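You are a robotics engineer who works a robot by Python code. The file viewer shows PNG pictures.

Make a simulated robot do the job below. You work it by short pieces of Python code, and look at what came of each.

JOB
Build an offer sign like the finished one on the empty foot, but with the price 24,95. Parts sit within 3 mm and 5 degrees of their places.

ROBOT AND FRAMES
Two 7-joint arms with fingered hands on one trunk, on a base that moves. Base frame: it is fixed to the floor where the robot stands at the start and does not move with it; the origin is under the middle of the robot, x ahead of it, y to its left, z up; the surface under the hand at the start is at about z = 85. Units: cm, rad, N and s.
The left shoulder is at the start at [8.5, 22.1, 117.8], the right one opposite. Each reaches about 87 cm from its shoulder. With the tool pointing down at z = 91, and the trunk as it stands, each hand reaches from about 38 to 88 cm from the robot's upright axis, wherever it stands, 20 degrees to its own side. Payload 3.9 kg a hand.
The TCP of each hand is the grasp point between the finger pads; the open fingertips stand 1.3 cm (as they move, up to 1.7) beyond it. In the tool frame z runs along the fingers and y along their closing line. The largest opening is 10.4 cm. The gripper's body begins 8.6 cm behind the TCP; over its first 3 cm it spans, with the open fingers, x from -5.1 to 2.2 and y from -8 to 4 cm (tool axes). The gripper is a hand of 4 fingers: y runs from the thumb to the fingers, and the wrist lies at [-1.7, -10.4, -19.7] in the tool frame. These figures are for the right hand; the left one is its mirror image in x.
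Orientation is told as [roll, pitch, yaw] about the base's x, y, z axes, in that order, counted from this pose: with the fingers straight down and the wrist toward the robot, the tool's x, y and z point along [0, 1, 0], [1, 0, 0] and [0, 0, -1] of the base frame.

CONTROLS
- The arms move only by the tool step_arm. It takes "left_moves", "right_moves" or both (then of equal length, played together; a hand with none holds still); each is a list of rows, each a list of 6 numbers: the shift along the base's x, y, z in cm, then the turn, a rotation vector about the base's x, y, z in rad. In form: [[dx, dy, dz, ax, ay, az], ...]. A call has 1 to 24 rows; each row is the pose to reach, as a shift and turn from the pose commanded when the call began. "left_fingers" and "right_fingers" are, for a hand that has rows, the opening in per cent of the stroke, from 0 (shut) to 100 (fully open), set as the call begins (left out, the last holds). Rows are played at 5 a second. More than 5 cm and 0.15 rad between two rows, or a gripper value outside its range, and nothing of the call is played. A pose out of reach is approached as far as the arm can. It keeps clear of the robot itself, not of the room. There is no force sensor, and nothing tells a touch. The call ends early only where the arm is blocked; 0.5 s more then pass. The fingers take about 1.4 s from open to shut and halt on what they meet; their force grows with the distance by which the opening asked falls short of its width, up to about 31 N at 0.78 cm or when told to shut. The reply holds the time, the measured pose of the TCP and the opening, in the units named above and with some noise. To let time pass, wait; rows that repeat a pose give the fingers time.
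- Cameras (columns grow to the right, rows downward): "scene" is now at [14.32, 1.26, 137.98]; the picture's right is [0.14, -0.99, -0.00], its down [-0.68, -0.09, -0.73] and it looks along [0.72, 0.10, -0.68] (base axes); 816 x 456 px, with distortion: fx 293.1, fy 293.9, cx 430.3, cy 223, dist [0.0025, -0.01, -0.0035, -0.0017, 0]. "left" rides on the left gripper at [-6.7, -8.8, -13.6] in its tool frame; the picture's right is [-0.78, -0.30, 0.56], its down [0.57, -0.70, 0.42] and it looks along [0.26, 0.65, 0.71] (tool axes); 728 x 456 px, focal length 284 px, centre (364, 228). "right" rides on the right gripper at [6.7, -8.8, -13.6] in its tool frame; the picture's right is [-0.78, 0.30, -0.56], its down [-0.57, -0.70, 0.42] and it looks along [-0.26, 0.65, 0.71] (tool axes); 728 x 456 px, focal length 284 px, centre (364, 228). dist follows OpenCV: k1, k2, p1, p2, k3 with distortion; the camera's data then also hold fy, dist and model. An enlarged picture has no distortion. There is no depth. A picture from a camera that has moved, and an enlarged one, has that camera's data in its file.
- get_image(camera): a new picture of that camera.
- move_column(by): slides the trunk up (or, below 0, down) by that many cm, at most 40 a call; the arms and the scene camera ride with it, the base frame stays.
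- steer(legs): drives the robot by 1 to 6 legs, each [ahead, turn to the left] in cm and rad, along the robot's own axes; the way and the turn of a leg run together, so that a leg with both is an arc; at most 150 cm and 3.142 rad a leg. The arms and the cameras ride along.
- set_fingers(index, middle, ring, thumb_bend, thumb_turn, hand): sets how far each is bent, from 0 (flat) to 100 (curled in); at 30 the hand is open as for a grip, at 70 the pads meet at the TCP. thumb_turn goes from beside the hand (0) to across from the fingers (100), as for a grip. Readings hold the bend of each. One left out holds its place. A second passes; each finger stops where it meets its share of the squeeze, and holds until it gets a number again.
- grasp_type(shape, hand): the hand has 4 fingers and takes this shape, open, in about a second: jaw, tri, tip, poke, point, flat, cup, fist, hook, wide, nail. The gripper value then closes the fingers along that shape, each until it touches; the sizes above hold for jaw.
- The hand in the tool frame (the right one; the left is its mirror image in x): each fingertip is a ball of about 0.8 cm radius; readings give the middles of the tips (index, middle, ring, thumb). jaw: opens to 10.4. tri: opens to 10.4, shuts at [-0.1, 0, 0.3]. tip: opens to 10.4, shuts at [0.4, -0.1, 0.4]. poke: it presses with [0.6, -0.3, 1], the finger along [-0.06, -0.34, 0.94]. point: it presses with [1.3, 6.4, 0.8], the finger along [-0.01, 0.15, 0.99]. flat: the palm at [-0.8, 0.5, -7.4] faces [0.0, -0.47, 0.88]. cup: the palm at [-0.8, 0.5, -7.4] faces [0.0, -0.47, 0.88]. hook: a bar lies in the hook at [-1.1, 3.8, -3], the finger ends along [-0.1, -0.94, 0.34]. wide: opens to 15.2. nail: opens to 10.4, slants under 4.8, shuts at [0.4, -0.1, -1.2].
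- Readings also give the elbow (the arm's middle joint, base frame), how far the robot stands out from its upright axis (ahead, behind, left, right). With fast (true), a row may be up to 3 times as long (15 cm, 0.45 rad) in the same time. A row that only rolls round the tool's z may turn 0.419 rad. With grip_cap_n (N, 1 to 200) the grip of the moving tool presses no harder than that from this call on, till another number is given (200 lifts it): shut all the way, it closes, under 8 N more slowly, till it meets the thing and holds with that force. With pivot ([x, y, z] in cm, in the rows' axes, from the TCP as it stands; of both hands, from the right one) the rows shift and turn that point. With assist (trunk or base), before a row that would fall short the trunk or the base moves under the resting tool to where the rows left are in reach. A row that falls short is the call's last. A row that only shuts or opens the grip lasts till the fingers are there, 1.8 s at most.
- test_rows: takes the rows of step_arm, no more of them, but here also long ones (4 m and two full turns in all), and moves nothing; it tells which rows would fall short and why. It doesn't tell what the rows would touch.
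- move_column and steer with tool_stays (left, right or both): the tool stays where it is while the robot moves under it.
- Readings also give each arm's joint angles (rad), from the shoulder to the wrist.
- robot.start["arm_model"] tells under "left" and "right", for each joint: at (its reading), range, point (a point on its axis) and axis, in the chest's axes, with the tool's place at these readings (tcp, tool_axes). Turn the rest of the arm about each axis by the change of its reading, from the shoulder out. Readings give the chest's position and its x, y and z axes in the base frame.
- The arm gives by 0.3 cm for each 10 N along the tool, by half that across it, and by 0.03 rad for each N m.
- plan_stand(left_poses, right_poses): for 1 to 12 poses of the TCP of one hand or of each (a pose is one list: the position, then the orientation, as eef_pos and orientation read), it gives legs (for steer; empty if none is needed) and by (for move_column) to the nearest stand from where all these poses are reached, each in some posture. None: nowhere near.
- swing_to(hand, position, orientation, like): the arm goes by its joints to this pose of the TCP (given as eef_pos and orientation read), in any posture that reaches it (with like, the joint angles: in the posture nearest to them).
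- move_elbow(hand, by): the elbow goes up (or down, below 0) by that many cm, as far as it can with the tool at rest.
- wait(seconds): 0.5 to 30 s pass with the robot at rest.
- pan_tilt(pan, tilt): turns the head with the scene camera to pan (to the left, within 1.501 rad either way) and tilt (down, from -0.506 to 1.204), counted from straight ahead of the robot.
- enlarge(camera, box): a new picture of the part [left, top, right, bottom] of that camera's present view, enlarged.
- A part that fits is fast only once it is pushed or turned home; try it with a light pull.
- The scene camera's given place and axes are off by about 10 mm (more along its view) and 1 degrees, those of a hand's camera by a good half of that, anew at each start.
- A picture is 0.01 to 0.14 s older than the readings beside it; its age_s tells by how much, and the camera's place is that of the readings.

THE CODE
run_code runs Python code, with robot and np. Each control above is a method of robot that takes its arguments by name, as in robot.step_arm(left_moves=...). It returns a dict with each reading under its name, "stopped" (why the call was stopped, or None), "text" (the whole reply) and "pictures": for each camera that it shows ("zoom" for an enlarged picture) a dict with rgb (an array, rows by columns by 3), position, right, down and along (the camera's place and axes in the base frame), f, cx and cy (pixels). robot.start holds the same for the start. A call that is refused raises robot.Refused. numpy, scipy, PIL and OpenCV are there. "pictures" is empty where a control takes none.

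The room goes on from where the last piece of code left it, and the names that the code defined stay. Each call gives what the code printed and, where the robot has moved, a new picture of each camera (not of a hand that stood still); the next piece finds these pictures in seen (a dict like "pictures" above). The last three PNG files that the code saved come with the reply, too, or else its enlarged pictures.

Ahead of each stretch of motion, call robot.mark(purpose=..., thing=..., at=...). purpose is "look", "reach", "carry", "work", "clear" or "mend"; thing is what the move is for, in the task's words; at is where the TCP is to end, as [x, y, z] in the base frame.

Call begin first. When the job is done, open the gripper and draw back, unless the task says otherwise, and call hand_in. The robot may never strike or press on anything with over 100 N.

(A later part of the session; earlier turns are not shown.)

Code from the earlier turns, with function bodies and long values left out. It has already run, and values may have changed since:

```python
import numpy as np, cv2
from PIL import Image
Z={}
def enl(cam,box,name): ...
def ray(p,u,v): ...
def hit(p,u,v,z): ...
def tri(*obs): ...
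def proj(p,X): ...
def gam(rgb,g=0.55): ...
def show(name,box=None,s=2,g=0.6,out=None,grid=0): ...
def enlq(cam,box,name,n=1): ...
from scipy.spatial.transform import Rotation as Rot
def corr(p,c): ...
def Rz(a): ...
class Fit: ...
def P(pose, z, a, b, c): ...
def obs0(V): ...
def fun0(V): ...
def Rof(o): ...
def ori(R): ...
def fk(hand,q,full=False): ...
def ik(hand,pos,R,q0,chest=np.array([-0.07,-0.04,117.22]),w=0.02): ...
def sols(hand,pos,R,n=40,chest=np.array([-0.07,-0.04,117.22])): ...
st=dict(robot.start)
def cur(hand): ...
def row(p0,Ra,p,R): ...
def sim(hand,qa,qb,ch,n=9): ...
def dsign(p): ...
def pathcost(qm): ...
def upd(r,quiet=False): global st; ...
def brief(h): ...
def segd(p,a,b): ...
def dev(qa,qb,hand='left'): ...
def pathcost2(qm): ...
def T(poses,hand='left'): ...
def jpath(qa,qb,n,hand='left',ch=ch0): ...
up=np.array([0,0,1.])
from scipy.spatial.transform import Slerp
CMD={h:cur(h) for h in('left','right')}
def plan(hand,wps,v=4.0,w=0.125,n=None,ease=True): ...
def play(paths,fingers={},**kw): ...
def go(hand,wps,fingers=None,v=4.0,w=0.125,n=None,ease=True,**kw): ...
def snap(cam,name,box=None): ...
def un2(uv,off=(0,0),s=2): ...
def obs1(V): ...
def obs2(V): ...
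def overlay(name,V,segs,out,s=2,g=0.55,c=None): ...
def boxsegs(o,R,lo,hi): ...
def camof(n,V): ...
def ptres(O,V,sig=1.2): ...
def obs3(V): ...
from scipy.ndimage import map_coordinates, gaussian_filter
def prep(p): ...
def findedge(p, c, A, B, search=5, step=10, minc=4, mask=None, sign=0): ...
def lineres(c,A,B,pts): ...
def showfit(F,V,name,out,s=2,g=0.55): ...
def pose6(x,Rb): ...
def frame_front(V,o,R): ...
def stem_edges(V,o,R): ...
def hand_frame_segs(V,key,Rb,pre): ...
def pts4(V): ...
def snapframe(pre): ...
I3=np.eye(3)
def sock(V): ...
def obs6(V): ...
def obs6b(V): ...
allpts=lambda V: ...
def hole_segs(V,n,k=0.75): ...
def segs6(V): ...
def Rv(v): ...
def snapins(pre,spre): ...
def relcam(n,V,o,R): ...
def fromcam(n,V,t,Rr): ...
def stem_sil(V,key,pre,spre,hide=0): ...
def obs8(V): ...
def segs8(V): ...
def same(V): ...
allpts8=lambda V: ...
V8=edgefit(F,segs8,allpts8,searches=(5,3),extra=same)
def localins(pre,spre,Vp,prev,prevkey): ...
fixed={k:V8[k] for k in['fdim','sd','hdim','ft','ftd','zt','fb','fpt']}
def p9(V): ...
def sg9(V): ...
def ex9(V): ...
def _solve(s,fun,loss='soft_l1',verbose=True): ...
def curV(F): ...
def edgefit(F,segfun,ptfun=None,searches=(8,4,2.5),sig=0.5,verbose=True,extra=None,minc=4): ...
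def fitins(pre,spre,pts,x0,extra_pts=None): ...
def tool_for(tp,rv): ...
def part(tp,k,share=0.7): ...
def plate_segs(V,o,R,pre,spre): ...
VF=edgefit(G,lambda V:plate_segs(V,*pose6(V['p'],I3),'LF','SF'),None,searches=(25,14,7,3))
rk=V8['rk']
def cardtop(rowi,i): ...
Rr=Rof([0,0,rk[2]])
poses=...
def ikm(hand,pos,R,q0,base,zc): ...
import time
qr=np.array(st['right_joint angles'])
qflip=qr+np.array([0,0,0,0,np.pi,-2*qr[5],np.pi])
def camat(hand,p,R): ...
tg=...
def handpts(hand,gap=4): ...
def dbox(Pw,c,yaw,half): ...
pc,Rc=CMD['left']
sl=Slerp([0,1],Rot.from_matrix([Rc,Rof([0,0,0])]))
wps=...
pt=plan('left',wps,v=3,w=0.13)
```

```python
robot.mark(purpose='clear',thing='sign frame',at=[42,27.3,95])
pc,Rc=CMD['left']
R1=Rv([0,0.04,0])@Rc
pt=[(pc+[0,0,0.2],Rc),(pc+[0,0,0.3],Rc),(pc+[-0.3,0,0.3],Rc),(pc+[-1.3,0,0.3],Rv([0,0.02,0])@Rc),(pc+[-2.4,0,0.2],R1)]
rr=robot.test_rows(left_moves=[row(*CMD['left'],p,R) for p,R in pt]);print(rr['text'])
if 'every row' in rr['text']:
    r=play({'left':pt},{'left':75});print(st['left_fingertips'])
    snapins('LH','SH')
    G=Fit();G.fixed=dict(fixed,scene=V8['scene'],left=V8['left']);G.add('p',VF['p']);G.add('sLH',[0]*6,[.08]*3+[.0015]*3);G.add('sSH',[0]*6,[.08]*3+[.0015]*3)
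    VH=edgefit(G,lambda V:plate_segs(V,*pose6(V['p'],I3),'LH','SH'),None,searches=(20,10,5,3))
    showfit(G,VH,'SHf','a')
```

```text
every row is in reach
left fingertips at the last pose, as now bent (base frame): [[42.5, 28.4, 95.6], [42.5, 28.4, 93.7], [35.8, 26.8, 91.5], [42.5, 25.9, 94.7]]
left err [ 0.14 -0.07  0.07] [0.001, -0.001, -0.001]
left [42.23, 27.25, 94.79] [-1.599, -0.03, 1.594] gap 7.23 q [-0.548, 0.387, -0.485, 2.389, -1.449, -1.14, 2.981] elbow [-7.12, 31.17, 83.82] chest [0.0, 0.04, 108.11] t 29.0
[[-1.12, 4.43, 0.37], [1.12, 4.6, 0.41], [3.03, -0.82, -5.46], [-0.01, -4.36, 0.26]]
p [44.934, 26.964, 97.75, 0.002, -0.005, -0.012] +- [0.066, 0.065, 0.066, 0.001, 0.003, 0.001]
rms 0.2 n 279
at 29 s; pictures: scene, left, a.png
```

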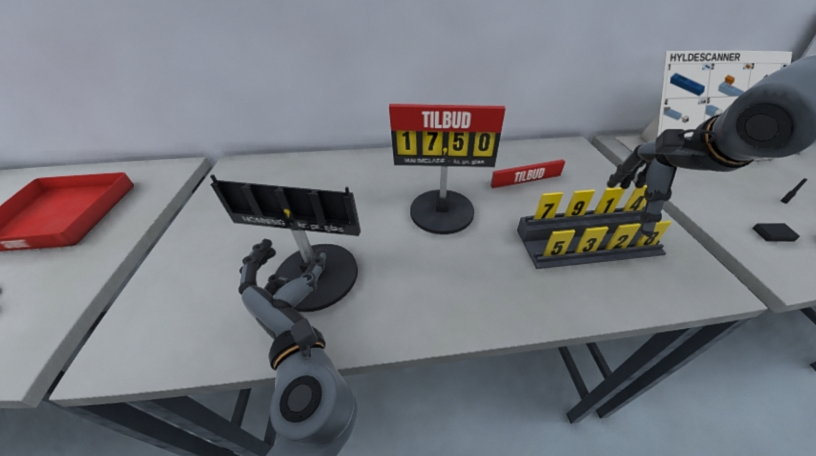

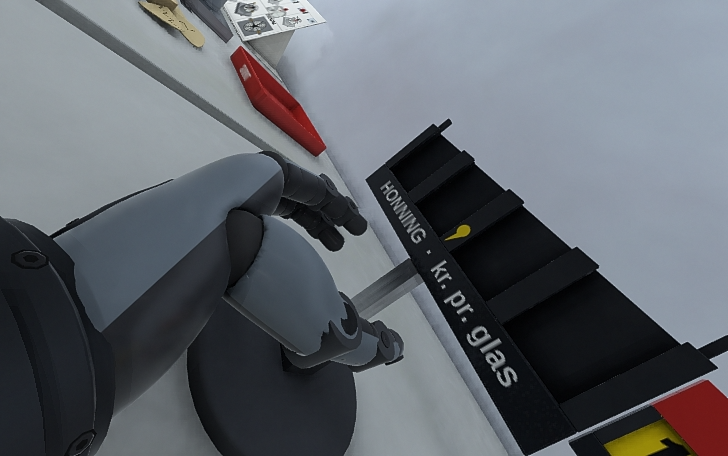

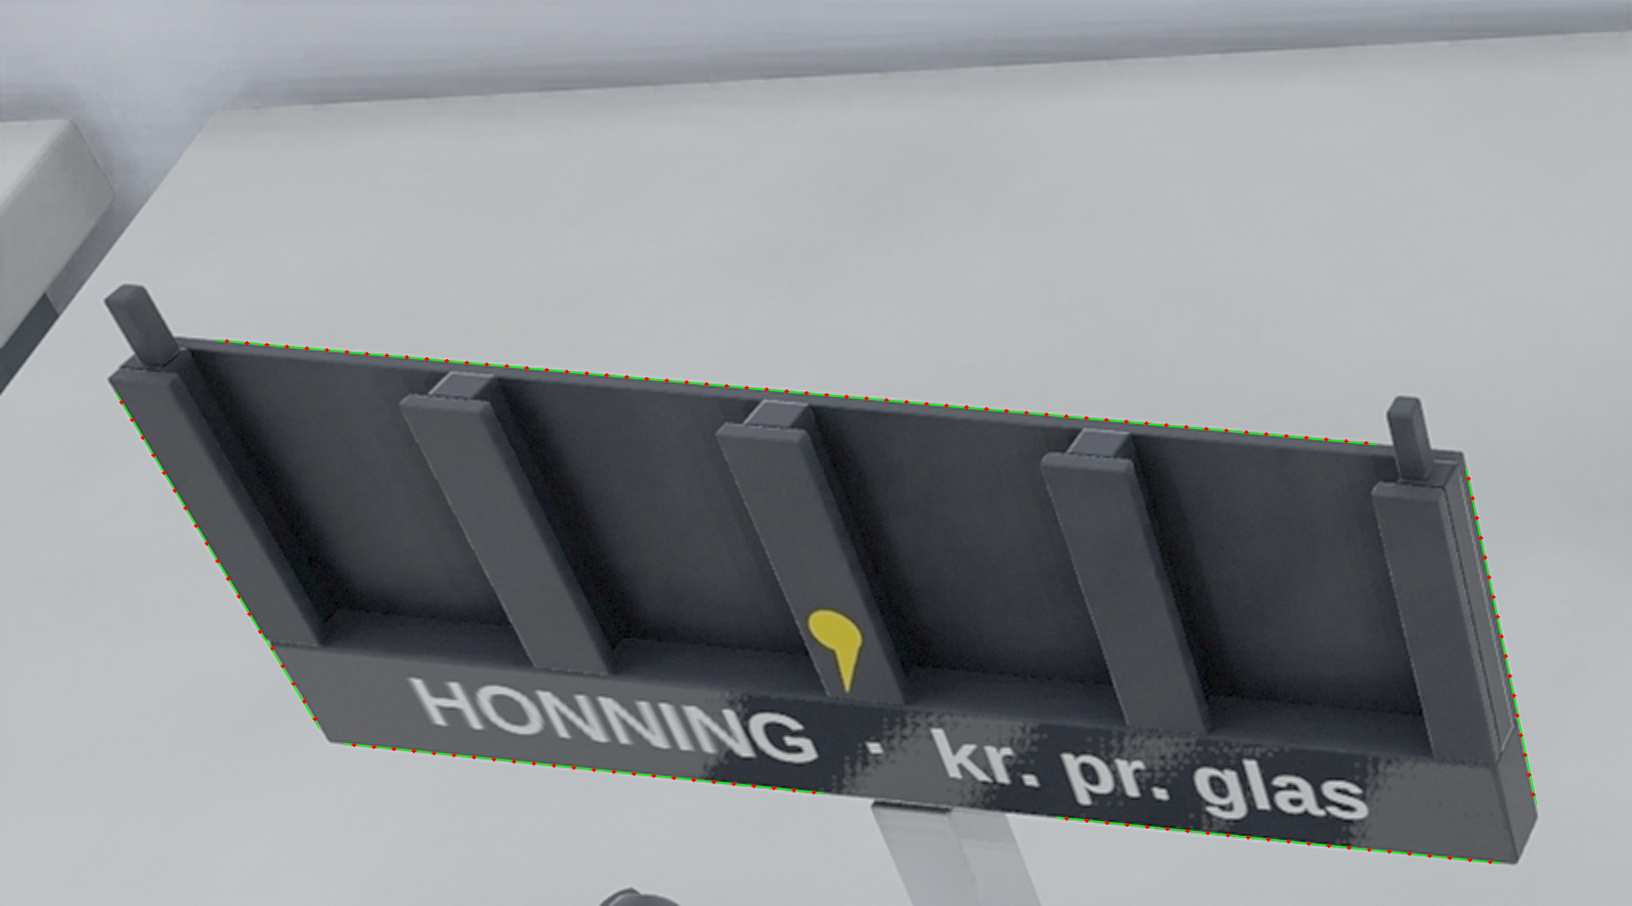

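```python
snap('scene','SH1',[208,170,288,215]);snap('scene','SH2',[282,175,362,220])
for n in('SH1','SH2'): Z[n]['stop']='sSH'
show('SH1',None,2,.4,'a');show('SH2',None,2,.4,'b')
robot.mark(purpose='clear',thing='sign frame',at=[34.2,36.8,106.8])
r=upd(robot.steer(legs=[[0,0.25]],tool_stays='right'));print(r['text'])
```

```text
time_s: 32.0
left_eef_pos: [34.25, 36.74, 94.65]
left_orientation: [-1.6, -0.028, 1.847]
left_finger_gap: 7.88
left_shape: tri
left_bend: [40.0, 40.0, 95.0, 40.0, 99.0]
left_fingertips: [[-1.09, 4.61, 0.35], [1.12, 4.72, 0.47], [2.93, -0.71, -5.34], [0.03, -4.82, 0.21]]
left_joint angles: [-0.546, 0.379, -0.485, 2.388, -1.452, -1.138, 2.979]
left_elbow: [-14.39, 28.14, 83.38]
right_eef_pos: [54.66, -26.19, 100.31]
right_orientation: [0.0, -0.003, -0.001]
right_finger_gap: 10.36
right_shape: jaw
right_bend: [30.0, 30.0, 30.0, 30.0, 98.0]
right_fingertips: [[1.25, 5.92, 0.3], [-1.07, 6.09, 0.36], [-3.49, 6.04, 0.02], [0.04, -6.05, 0.07]]
right_joint angles: [0.798, 2.288, -0.787, 2.049, -1.302, 0.852, -2.623]
right_elbow: [14.11, -43.54, 124.53]
trunk travel left (down, up): [-53.2, 40.8]
robot x, y, heading: [0.02, 0.03, 0.248]
stands out: [54.0, 24.3, 37.6, 52.8]
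chest position: [0.01, 0.03, 108.06]
chest axes: [[0.9694, 0.2456, -0.0002], [-0.2456, 0.9694, 0.0001], [0.0002, -0.0001, 1.0]]
head pan, tilt: [0.136, 0.752]
at 32 s; pictures: scene, left, a.png, b.png
```

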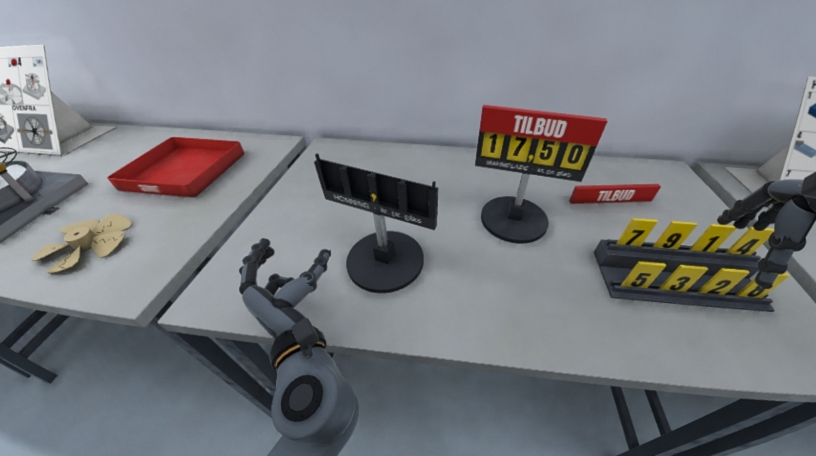

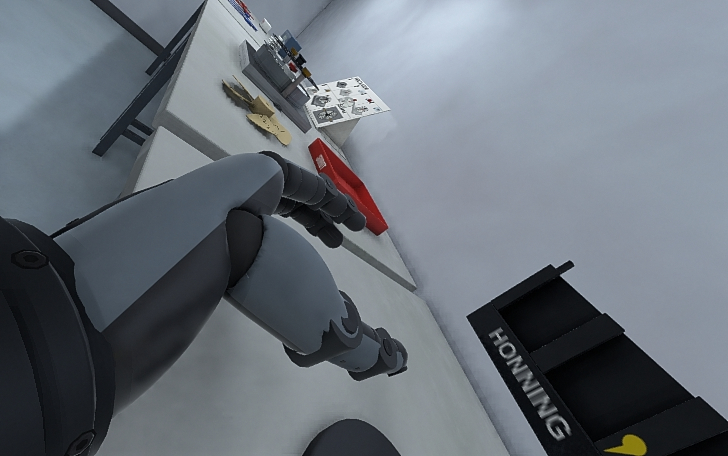

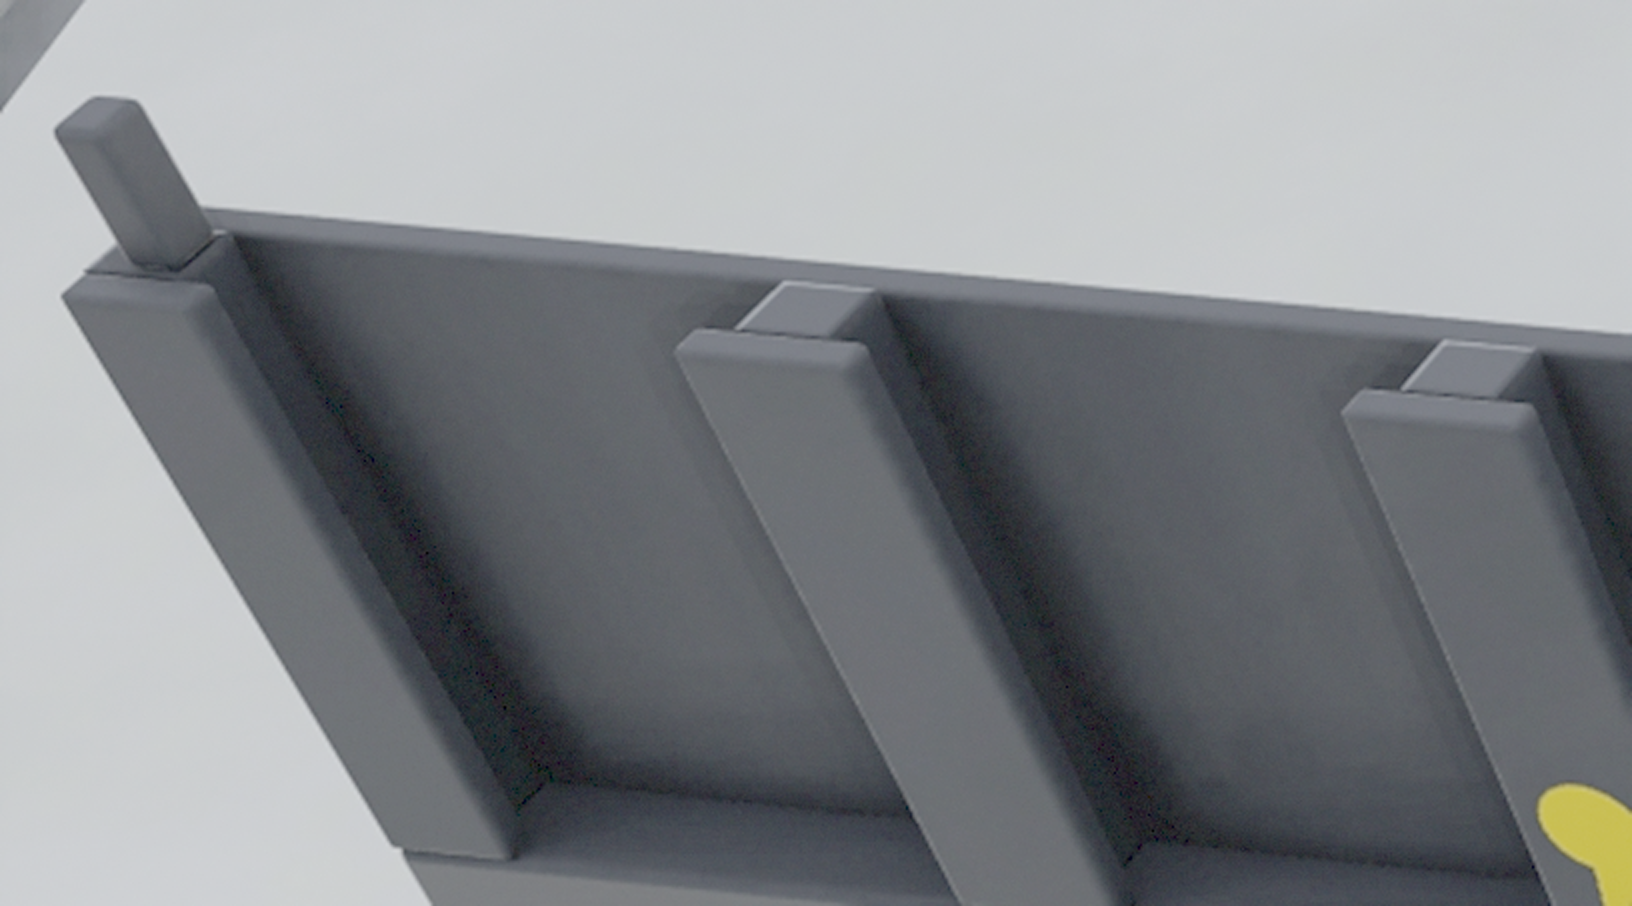

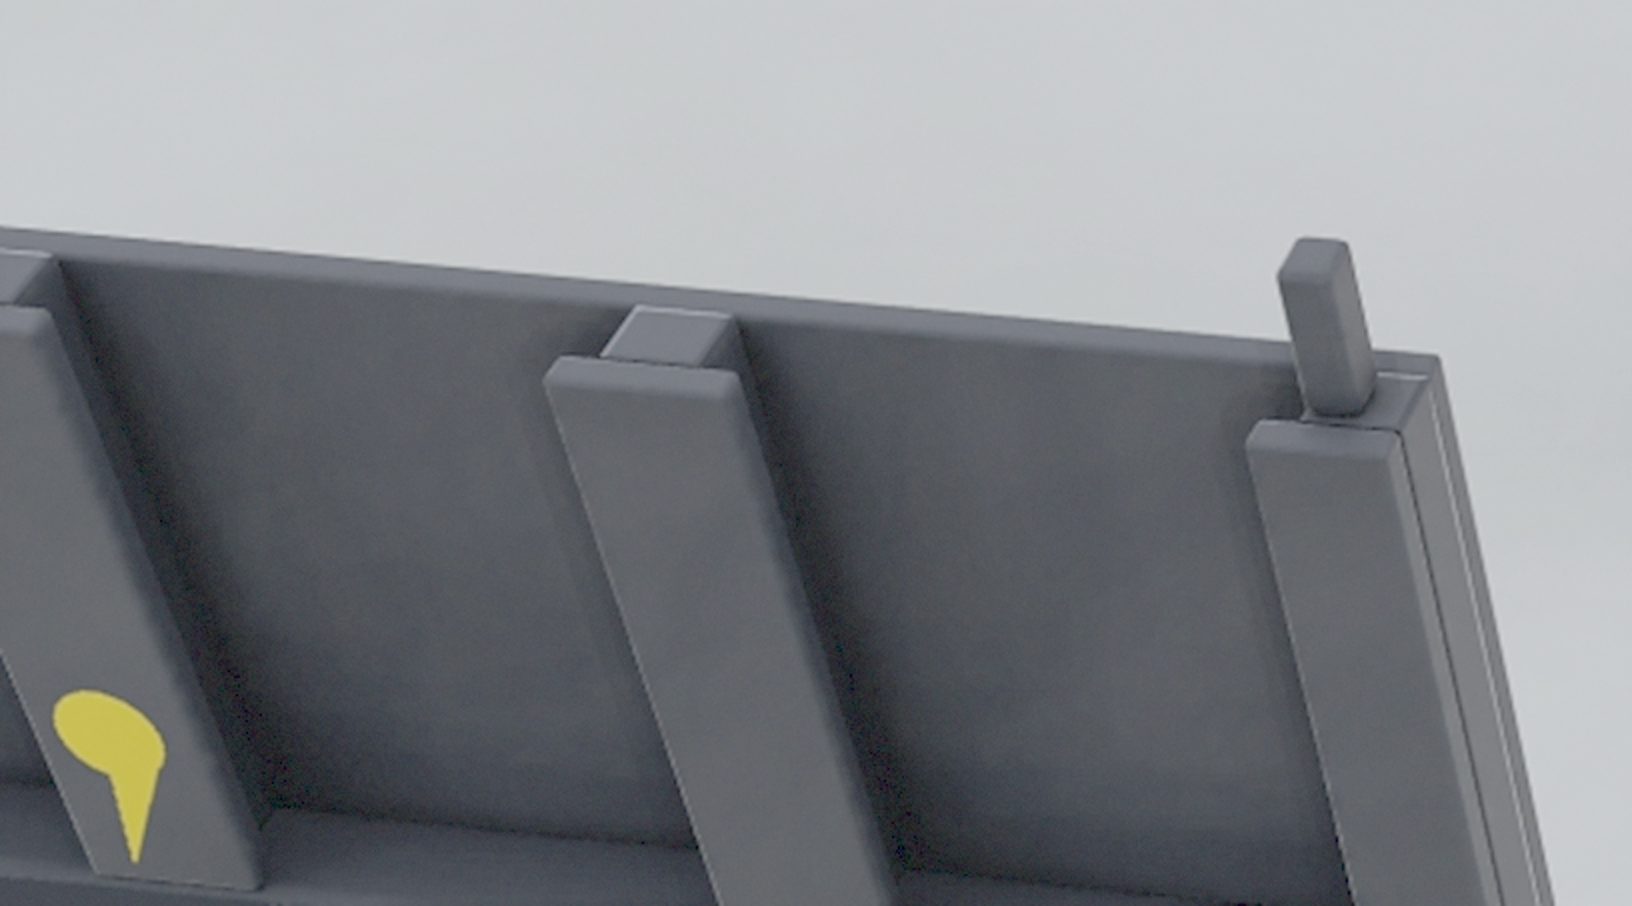

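```python
def tagsnap(cam,name,box=None):
    p=snap(cam,name,box);p['stop']='s'+name[:2];return p
tagsnap('scene','SI');tagsnap('scene','SIf',[305,145,450,235]);tagsnap('scene','SIr',[590,210,790,320]);tagsnap('scene','SIh',[560,170,670,220]);tagsnap('scene','SIg',[465,95,615,250])
robot.mark(purpose='clear',thing='sign frame',at=[34.2,36.8,107.6])
r=upd(robot.move_column(by=13));brief('left');brief('right')
CMD={h:cur(h) for h in('left','right')}
BASE=(0.0,0.03,0.248);zc=st['chest position'][2]
def fkw(hand,q):
    p,R,J=fk(hand,q,True);Rb=Rz(BASE[2]);c=np.array(st['chest position']);return Rb@p+c,Rb@R,J@Rb.T+c
qr=np.array(st['right_joint angles'])
pre5=cardtop(1,0)+7*up
for nm,tp in [('5',pre5),('2',cardtop(1,2)+7*up)]:
  for like in ([0.6,1.9,-0.6,2.2,0.7,-0.6,1.0],[0.4,1.4,-0.4,2.3,0.9,-1.1,0.8],[0.8,2.2,-0.9,2.2,0.8,-0.5,1.3]):
    Rb=Rz(BASE[2]);q,e=ik('right',Rb.T@(tp-np.array(st['chest position'])),Rb.T@Rr,np.array(like),np.zeros(3),0.1)
    Pp=np.array([fkw('right',qr+(q-qr)*t)[0] for t in np.linspace(0,1,7)])
    print(nm,q,round(e,2),'dev',round(dev(qr,q,'right'),1),Pp.round().tolist())
```

```text
left [34.31, 36.75, 107.74] [-1.6, -0.028, 1.845] gap 7.88 q [-0.546, 0.38, -0.485, 2.386, -1.452, -1.138, 2.979] elbow [-14.4, 28.36, 96.48] chest [0.09, 0.05, 120.99] t 34.1
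right [54.72, -26.18, 113.06] [0.0, -0.003, -0.001] gap 10.36 q [0.791, 2.288, -0.782, 2.049, -1.299, 0.85, -2.625] elbow [14.25, -43.31, 137.61] chest [0.09, 0.05, 120.99] t 34.1
5 [ 0.46  1.92 -0.73  2.44  0.94 -0.77  1.19] 0.0 dev 21.1 [[55.0, -26.0, 113.0], [56.0, -13.0, 117.0], [59.0, -8.0, 123.0], [63.0, -11.0, 124.0], [65.0, -15.0, 118.0], [62.0, -17.0, 109.0], [55.0, -17.0, 100.0]]
5 [-0.05  1.4  -0.07  2.4   0.88 -1.18  0.9 ] 0.0 dev 26.7 [[55.0, -26.0, 113.0], [56.0, -10.0, 117.0], [59.0, -3.0, 125.0], [64.0, -7.0, 127.0], [67.0, -13.0, 121.0], [63.0, -17.0, 110.0], [55.0, -17.0, 100.0]]
5 [ 0.71  1.92 -0.99  2.45  0.92 -0.77  1.19] 0.0 dev 20.6 [[55.0, -26.0, 113.0], [56.0, -14.0, 117.0], [59.0, -9.0, 123.0], [63.0, -11.0, 124.0], [65.0, -16.0, 118.0], [62.0, -18.0, 109.0], [55.0, -17.0, 100.0]]
2 [ 0.47  2.14 -0.88  2.24  1.32 -0.42  0.75] 0.0 dev 17.5 [[55.0, -26.0, 113.0], [56.0, -16.0, 117.0], [60.0, -13.0, 122.0], [65.0, -17.0, 124.0], [68.0, -24.0, 118.0], [65.0, -29.0, 109.0], [58.0, -30.0, 100.0]]
2 [-0.26  1.19  0.3   2.17  1.05 -1.21  0.4 ] 0.0 dev 28.9 [[55.0, -26.0, 113.0], [57.0, -9.0, 119.0], [60.0, -4.0, 129.0], [67.0, -10.0, 133.0], [71.0, -21.0, 125.0], [68.0, -28.0, 111.0], [58.0, -30.0, 100.0]]
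2 [ 0.65  2.11 -1.05  2.24  1.3  -0.46  0.73] 0.0 dev 17.8 [[55.0, -26.0, 113.0], [56.0, -16.0, 117.0], [60.0, -13.0, 123.0], [65.0, -18.0, 124.0], [68.0, -25.0, 119.0], [65.0, -30.0, 109.0], [58.0, -30.0, 100.0]]
at 34 s; pictures: scene, right, left, 222_zoom.png, 223_zoom.png, 224_zoom.png
```

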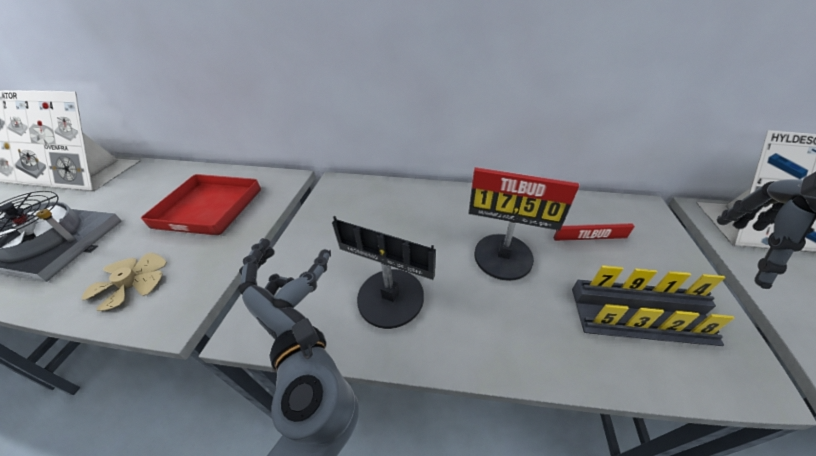

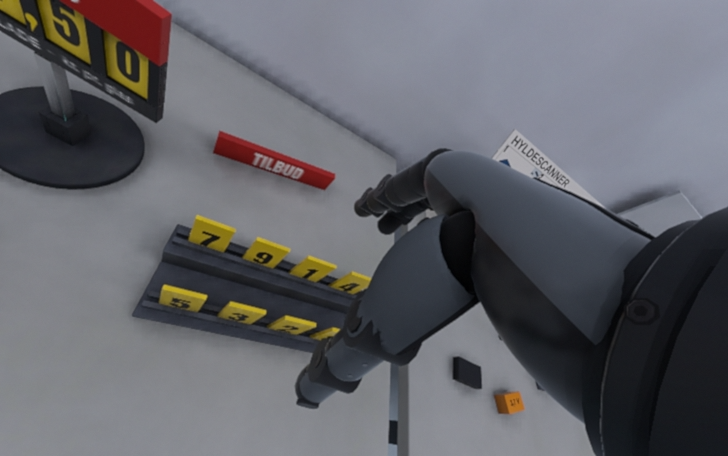

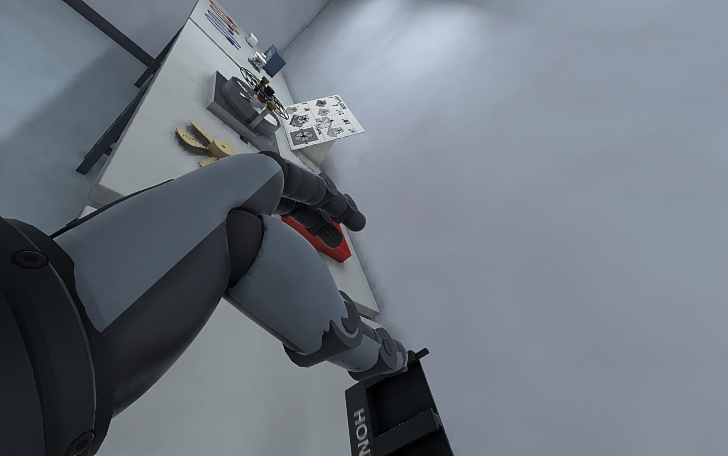

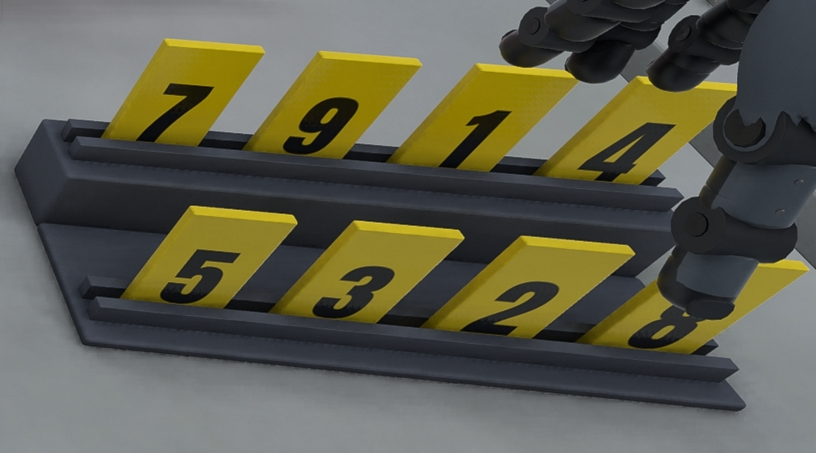

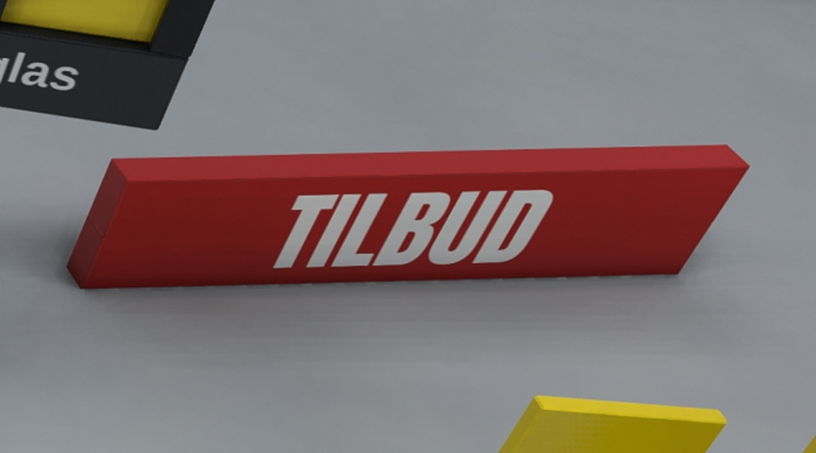

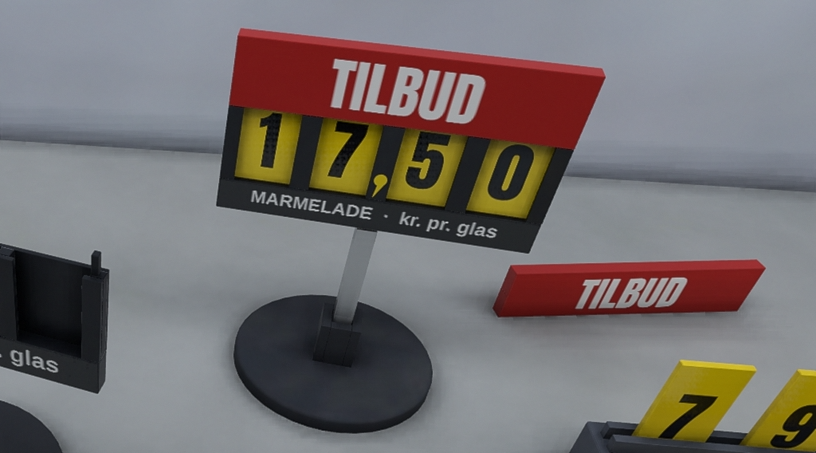

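```python
tagsnap('scene','SJ');tagsnap('scene','SJf',[322,205,448,285]);tagsnap('scene','SJr',[565,255,745,355]);tagsnap('scene','SJh',[545,210,645,255]);tagsnap('right','RJr',[125,200,385,350]);tagsnap('right','RJh',[200,115,350,205]);tagsnap('right','RJg',[0,0,200,195])
pc,Rc=CMD['left']
Rl_=Rv([0,0.3,0])@Rc
pt=plan('left',[(np.array([33,55,103.]),Rl_)],v=3.5)
rr=robot.test_rows(left_moves=[row(*CMD['left'],p,R) for p,R in pt]);print(rr['text'])
if 'every row' in rr['text']:
    robot.mark(purpose='clear',thing='sign frame',at=[33,55,103])
    play({'left':pt})
    tp=cardtop(1,2)+10*up
    robot.mark(purpose='reach',thing='digit 2',at=[float(a) for a in cardtop(1,2)-1.0*up])
    r=upd(robot.swing_to(hand='right',position=tp.tolist(),orientation=ori(Rr).tolist(),like=[0.6,2.14,-0.95,2.25,1.35,-0.45,0.72]));brief('right');print(r['stopped'])
    CMD['right']=(tp,Rr)
Image.fromarray(Z['SJf']['rgb']).save('a.png')
```

```text
every row is in reach
left fingertips at the last pose, as now bent (base frame): [[32.5, 59.5, 104.4], [31.9, 59.7, 102.3], [27.3, 53.0, 101.4], [34.5, 50.5, 102.4]]
left err [-0.17 -0.09  0.06] [0.0, -0.0, 0.002]
left [32.83, 54.91, 103.06] [-1.31, -0.107, 1.827] gap 7.88 q [-0.588, 0.421, 0.073, 2.295, -0.799, -0.794, 2.576] elbow [-15.74, 30.66, 97.87] chest [0.06, 0.06, 120.96] t 36.1
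right [58.3, -30.07, 102.97] [-0.004, 0.003, 0.251] gap 10.36 q [0.641, 2.168, -0.944, 2.248, 1.473, -0.508, 0.637] elbow [17.31, -44.66, 135.17] chest [-0.02, -0.12, 120.88] t 40.3
None
at 40 s; pictures: scene, right, left, a.png
```

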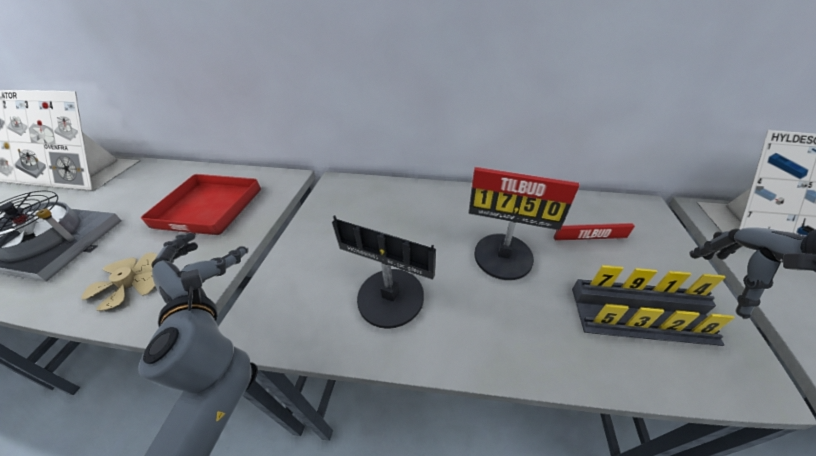

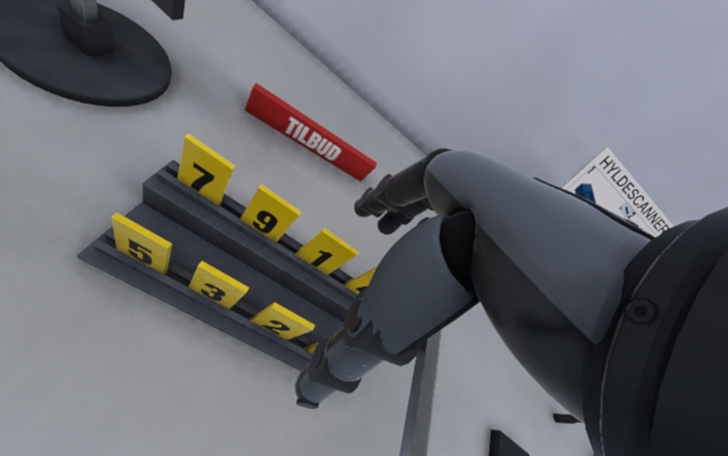

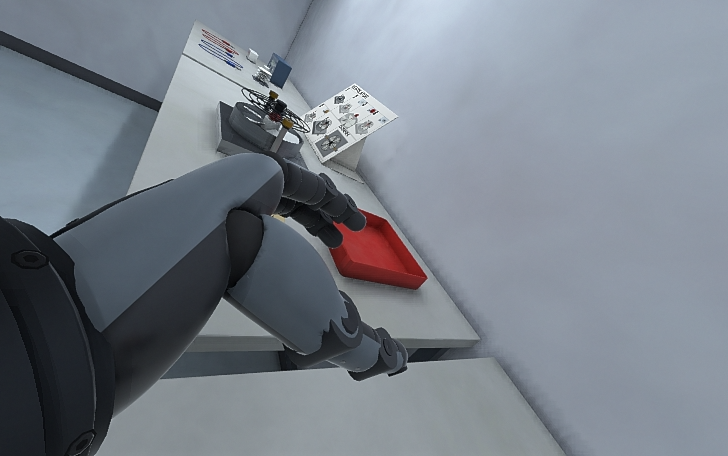

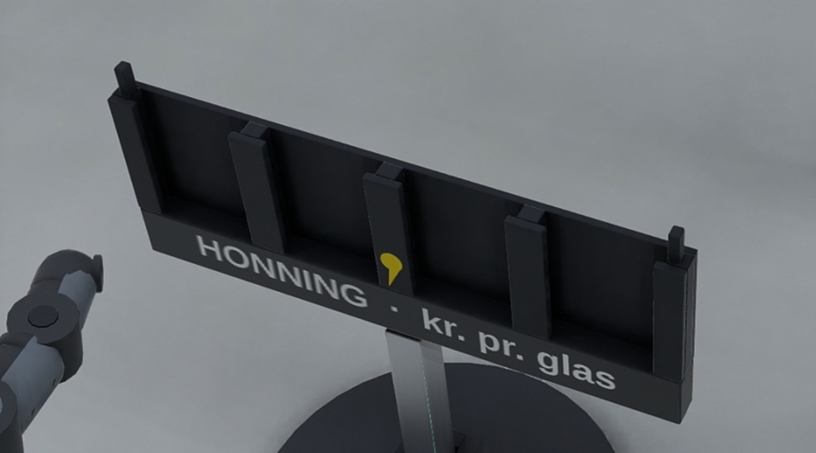

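```python
tagsnap('right','RK');tagsnap('right','RKa',[70,120,310,320]);tagsnap('right','RKb',[225,215,385,360]);tagsnap('right','RKh',[230,75,390,190]);tagsnap('scene','SKr',[565,255,745,355])
def chan(p,mode):
    k='ch'+mode
    if k not in p:
        a=p['rgb'].astype(np.float32)
        if mode=='y': c=np.minimum(a[...,0],a[...,1])-a[...,2]
        elif mode=='r': c=a[...,0]-(a[...,1]+a[...,2])/2
        p[k]=gaussian_filter(c,0.6)
    return p[k]
_fe=findedge
def findedge(p,c,A,B,search=5,step=10,minc=4,mask=None,sign=0):
    if not isinstance(sign,str): return _fe(p,c,A,B,search,step,minc,mask,sign)
    # colour silhouette; the object lies on the +normal side of A->B
    im=chan(p,sign);H,W=im.shape
    if min((A-c['position'])@c['along'],(B-c['position'])@c['along'])<1: return np.zeros((0,2))
    a,b=proj(c,np.array([A,B]));L=np.linalg.norm(b-a)
    if L<3: return np.zeros((0,2))
    t=(b-a)/L;nr=np.array([-t[1],t[0]]);n=int(np.clip(L/step,2,40));out=[]
    ss=np.arange(-search-3,search+3.01,0.25);hw=min(3,L/n/2);tt=np.linspace(-hw,hw,5)
    for k in (np.arange(n)+.5)/n:
        m=a+k*(b-a)
        if not(search+5<m[0]<W-search-6 and search+5<m[1]<H-search-6): continue
        if mask is not None and mask(m): continue
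        g=m+ss[:,None,None]*nr+tt[None,:,None]*t
        pr=map_coordinates(im,[g[...,1],g[...,0]],order=1).mean(1)
        lo=pr[:-24];hi=pr[24:];d=(hi-lo)*(lo<14);i=np.argmax(d)
        if d[i]<22: continue
        seg=pr[max(0,i-4):i+29];s_=ss[max(0,i-4):i+29];gd=np.diff(seg);gd=np.maximum(gd-0.3*gd.max(),0)
        out.append(m+nr*(gd@((s_[1:]+s_[:-1])/2))/gd.sum())
    return np.array(out).reshape(-1,2)
SILC={}
def sil(name,V,o,R,lo,hi,mode,key,trim=0.15,zmin=None,skip=()):
    # silhouette edges of a box; chosen once per (picture,key) so that the list stays the same during a fit
    lo=np.array(lo,float);hi=np.array(hi,float)
    if (name,key) not in SILC:
        c=camof(name,V);e=R.T@(c['position']-o);vis={(k,s):(e[k]>hi[k] if s else e[k]<lo[k]) for k in range(3) for s in(0,1)};L=[]
        cen=proj(c,o+R@((lo+hi)/2))[0]
        for k in range(3):
            i,j=[m for m in range(3) if m!=k]
            for si in(0,1):
                for sj in(0,1):
                    if vis[(i,si)]!=vis[(j,sj)]:
                        if (k!=2 and ((j==2 and sj==0)) and zmin is not None): continue
                        A=np.zeros(3);A[i]=(lo,hi)[si][i];A[j]=(lo,hi)[sj][j];B=A.copy();A[k]=lo[k];B[k]=hi[k]
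                        a,b=proj(c,np.array([o+R@A,o+R@B]));t=b-a
                        L.append((k,i,si,j,sj,(cen-a)@np.array([-t[1],t[0]])<0))
        SILC[(name,key)]=L
    S=[]
    for k,i,si,j,sj,flip in SILC[(name,key)]:
        A=np.zeros(3);A[i]=(lo,hi)[si][i];A[j]=(lo,hi)[sj][j];B=A.copy();tr=min(trim,(hi[k]-lo[k])*0.25)
        A[k]=(lo[k]+tr) if (k!=2 or zmin is None) else zmin;B[k]=hi[k]-tr
        if flip:A,B=B,A
        S.append((name,o+R@A,o+R@B,mode))
    return S
ALLC={'7':(0,0),'9':(0,1),'1':(0,2),'4':(0,3),'5':(1,0),'3':(1,1),'2':(1,2),'8':(1,3)}
def cardpose(x): return np.array(x[:3]),Rz(x[3])@Rv([0,x[4],0])
C=Fit();C.fixed=dict(zt=V8['zt'])
C.add('scene',V8['scene'],[.1,.1,.2,.002,.0015,.0015]);C.add('right',V8['right'],[.35,.35,.55,.007,.007,.007],mu=[0]*6)
C.add('cd',[4.1,0.5]);C.add('hd',V8['hd']);C.add('hdim',V8['hdim'],[.08,.1,.1])
for k,(a,b) in ALLC.items(): C.add('c'+k,list(cardtop(a,b))+[rk[2],0],[1,1,1,.02,.1])
rviews=['rackR','R7r','RGr','RG5','RG7','RJr','RKa','RKb'];sviews=['rack','S7r','SGr','SIr','SJr','SKr'];hviews=['headerR','R7h','RGh','RJh','RKh','header','S7h','SGh','SIh','SJh']
for s_ in sorted({Z[n]['stop'] for n in rviews+sviews+hviews if Z[n].get('stop')}): C.add(s_,[0]*6,[.06,.06,.06,.0012,.0012,.0012])
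def hdr_pose(V): return np.array([V['hd'][0],V['hd'][1],V['zt']]),Rz(V['hd'][2])
def racksegs(V):
    S=[];w,t=V['cd'];L,H,Tt=V['hdim']
    for k in ALLC:
        o,R=cardpose(V['c'+k])
        for n in rviews+sviews:
            if n[0]=='R' or n=='rackR':
                if k=='8' or (k=='4' and n not in('RJr',)) or (k=='1' and n=='RGr') or (k=='2' and n in('RGr','R7r')): continue
            if n=='RG5' and k!='5' or n=='RG7' and k!='7': continue
            if n in('SIr','SGr','S7r') and k in '48': continue
            S+=sil(n,V,o,R,(-t/2,-w/2,-7),(t/2,w/2,0),'y',k,zmin=-4.2)
    o,R=hdr_pose(V)
    for n in hviews: S+=sil(n,V,o,R,(-Tt/2,-L/2,0),(Tt/2,L/2,H),'r','hd')
    return S
t=time.time();VK=edgefit(C,racksegs,None,searches=(14,6,3));print(time.time()-t)
showfit(C,VK,'RKa','a');showfit(C,VK,'RKb','b');showfit(C,VK,'SKr','c')
```

```text
scene [-1.154, -0.567, -0.747, 0.01, 0.016, 0.004] +- [0.079, 0.08, 0.116, 0.001, 0.001, 0.001]
right [0.496, 0.066, -0.236, -0.008, 0.007, 0.006] +- [0.1, 0.093, 0.082, 0.001, 0.001, 0.001]
cd [4.138, 0.437] +- [0.008, 0.005]
hd [82.16, -15.547, 0.419] +- [0.152, 0.119, 0.002]
hdim [20.553, 4.428, 1.175] +- [0.039, 0.011, 0.009]
c7 [61.471, -15.577, 96.311, 0.26, -0.001] +- [0.122, 0.102, 0.029, 0.003, 0.004]
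c9 [63.122, -21.93, 96.302, 0.266, -0.0] +- [0.125, 0.106, 0.031, 0.003, 0.003]
c1 [64.802, -28.307, 96.266, 0.263, -0.002] +- [0.129, 0.112, 0.033, 0.003, 0.003]
c4 [66.432, -34.654, 96.283, 0.26, -0.003] +- [0.141, 0.124, 0.058, 0.003, 0.004]
c5 [54.735, -17.32, 92.941, 0.253, 0.002] +- [0.119, 0.098, 0.033, 0.002, 0.003]
c3 [56.386, -23.67, 92.931, 0.253, 0.001] +- [0.122, 0.103, 0.035, 0.002, 0.003]
c2 [58.047, -30.037, 92.903, 0.251, -0.001] +- [0.125, 0.109, 0.037, 0.002, 0.003]
c8 [59.719, -36.41, 92.853, 0.255, -0.003] +- [0.221, 0.202, 0.193, 0.004, 0.004]
rms 0.44 n 2924
38.975043296813965
at 40 s; pictures: a.png, b.png, c.png
```

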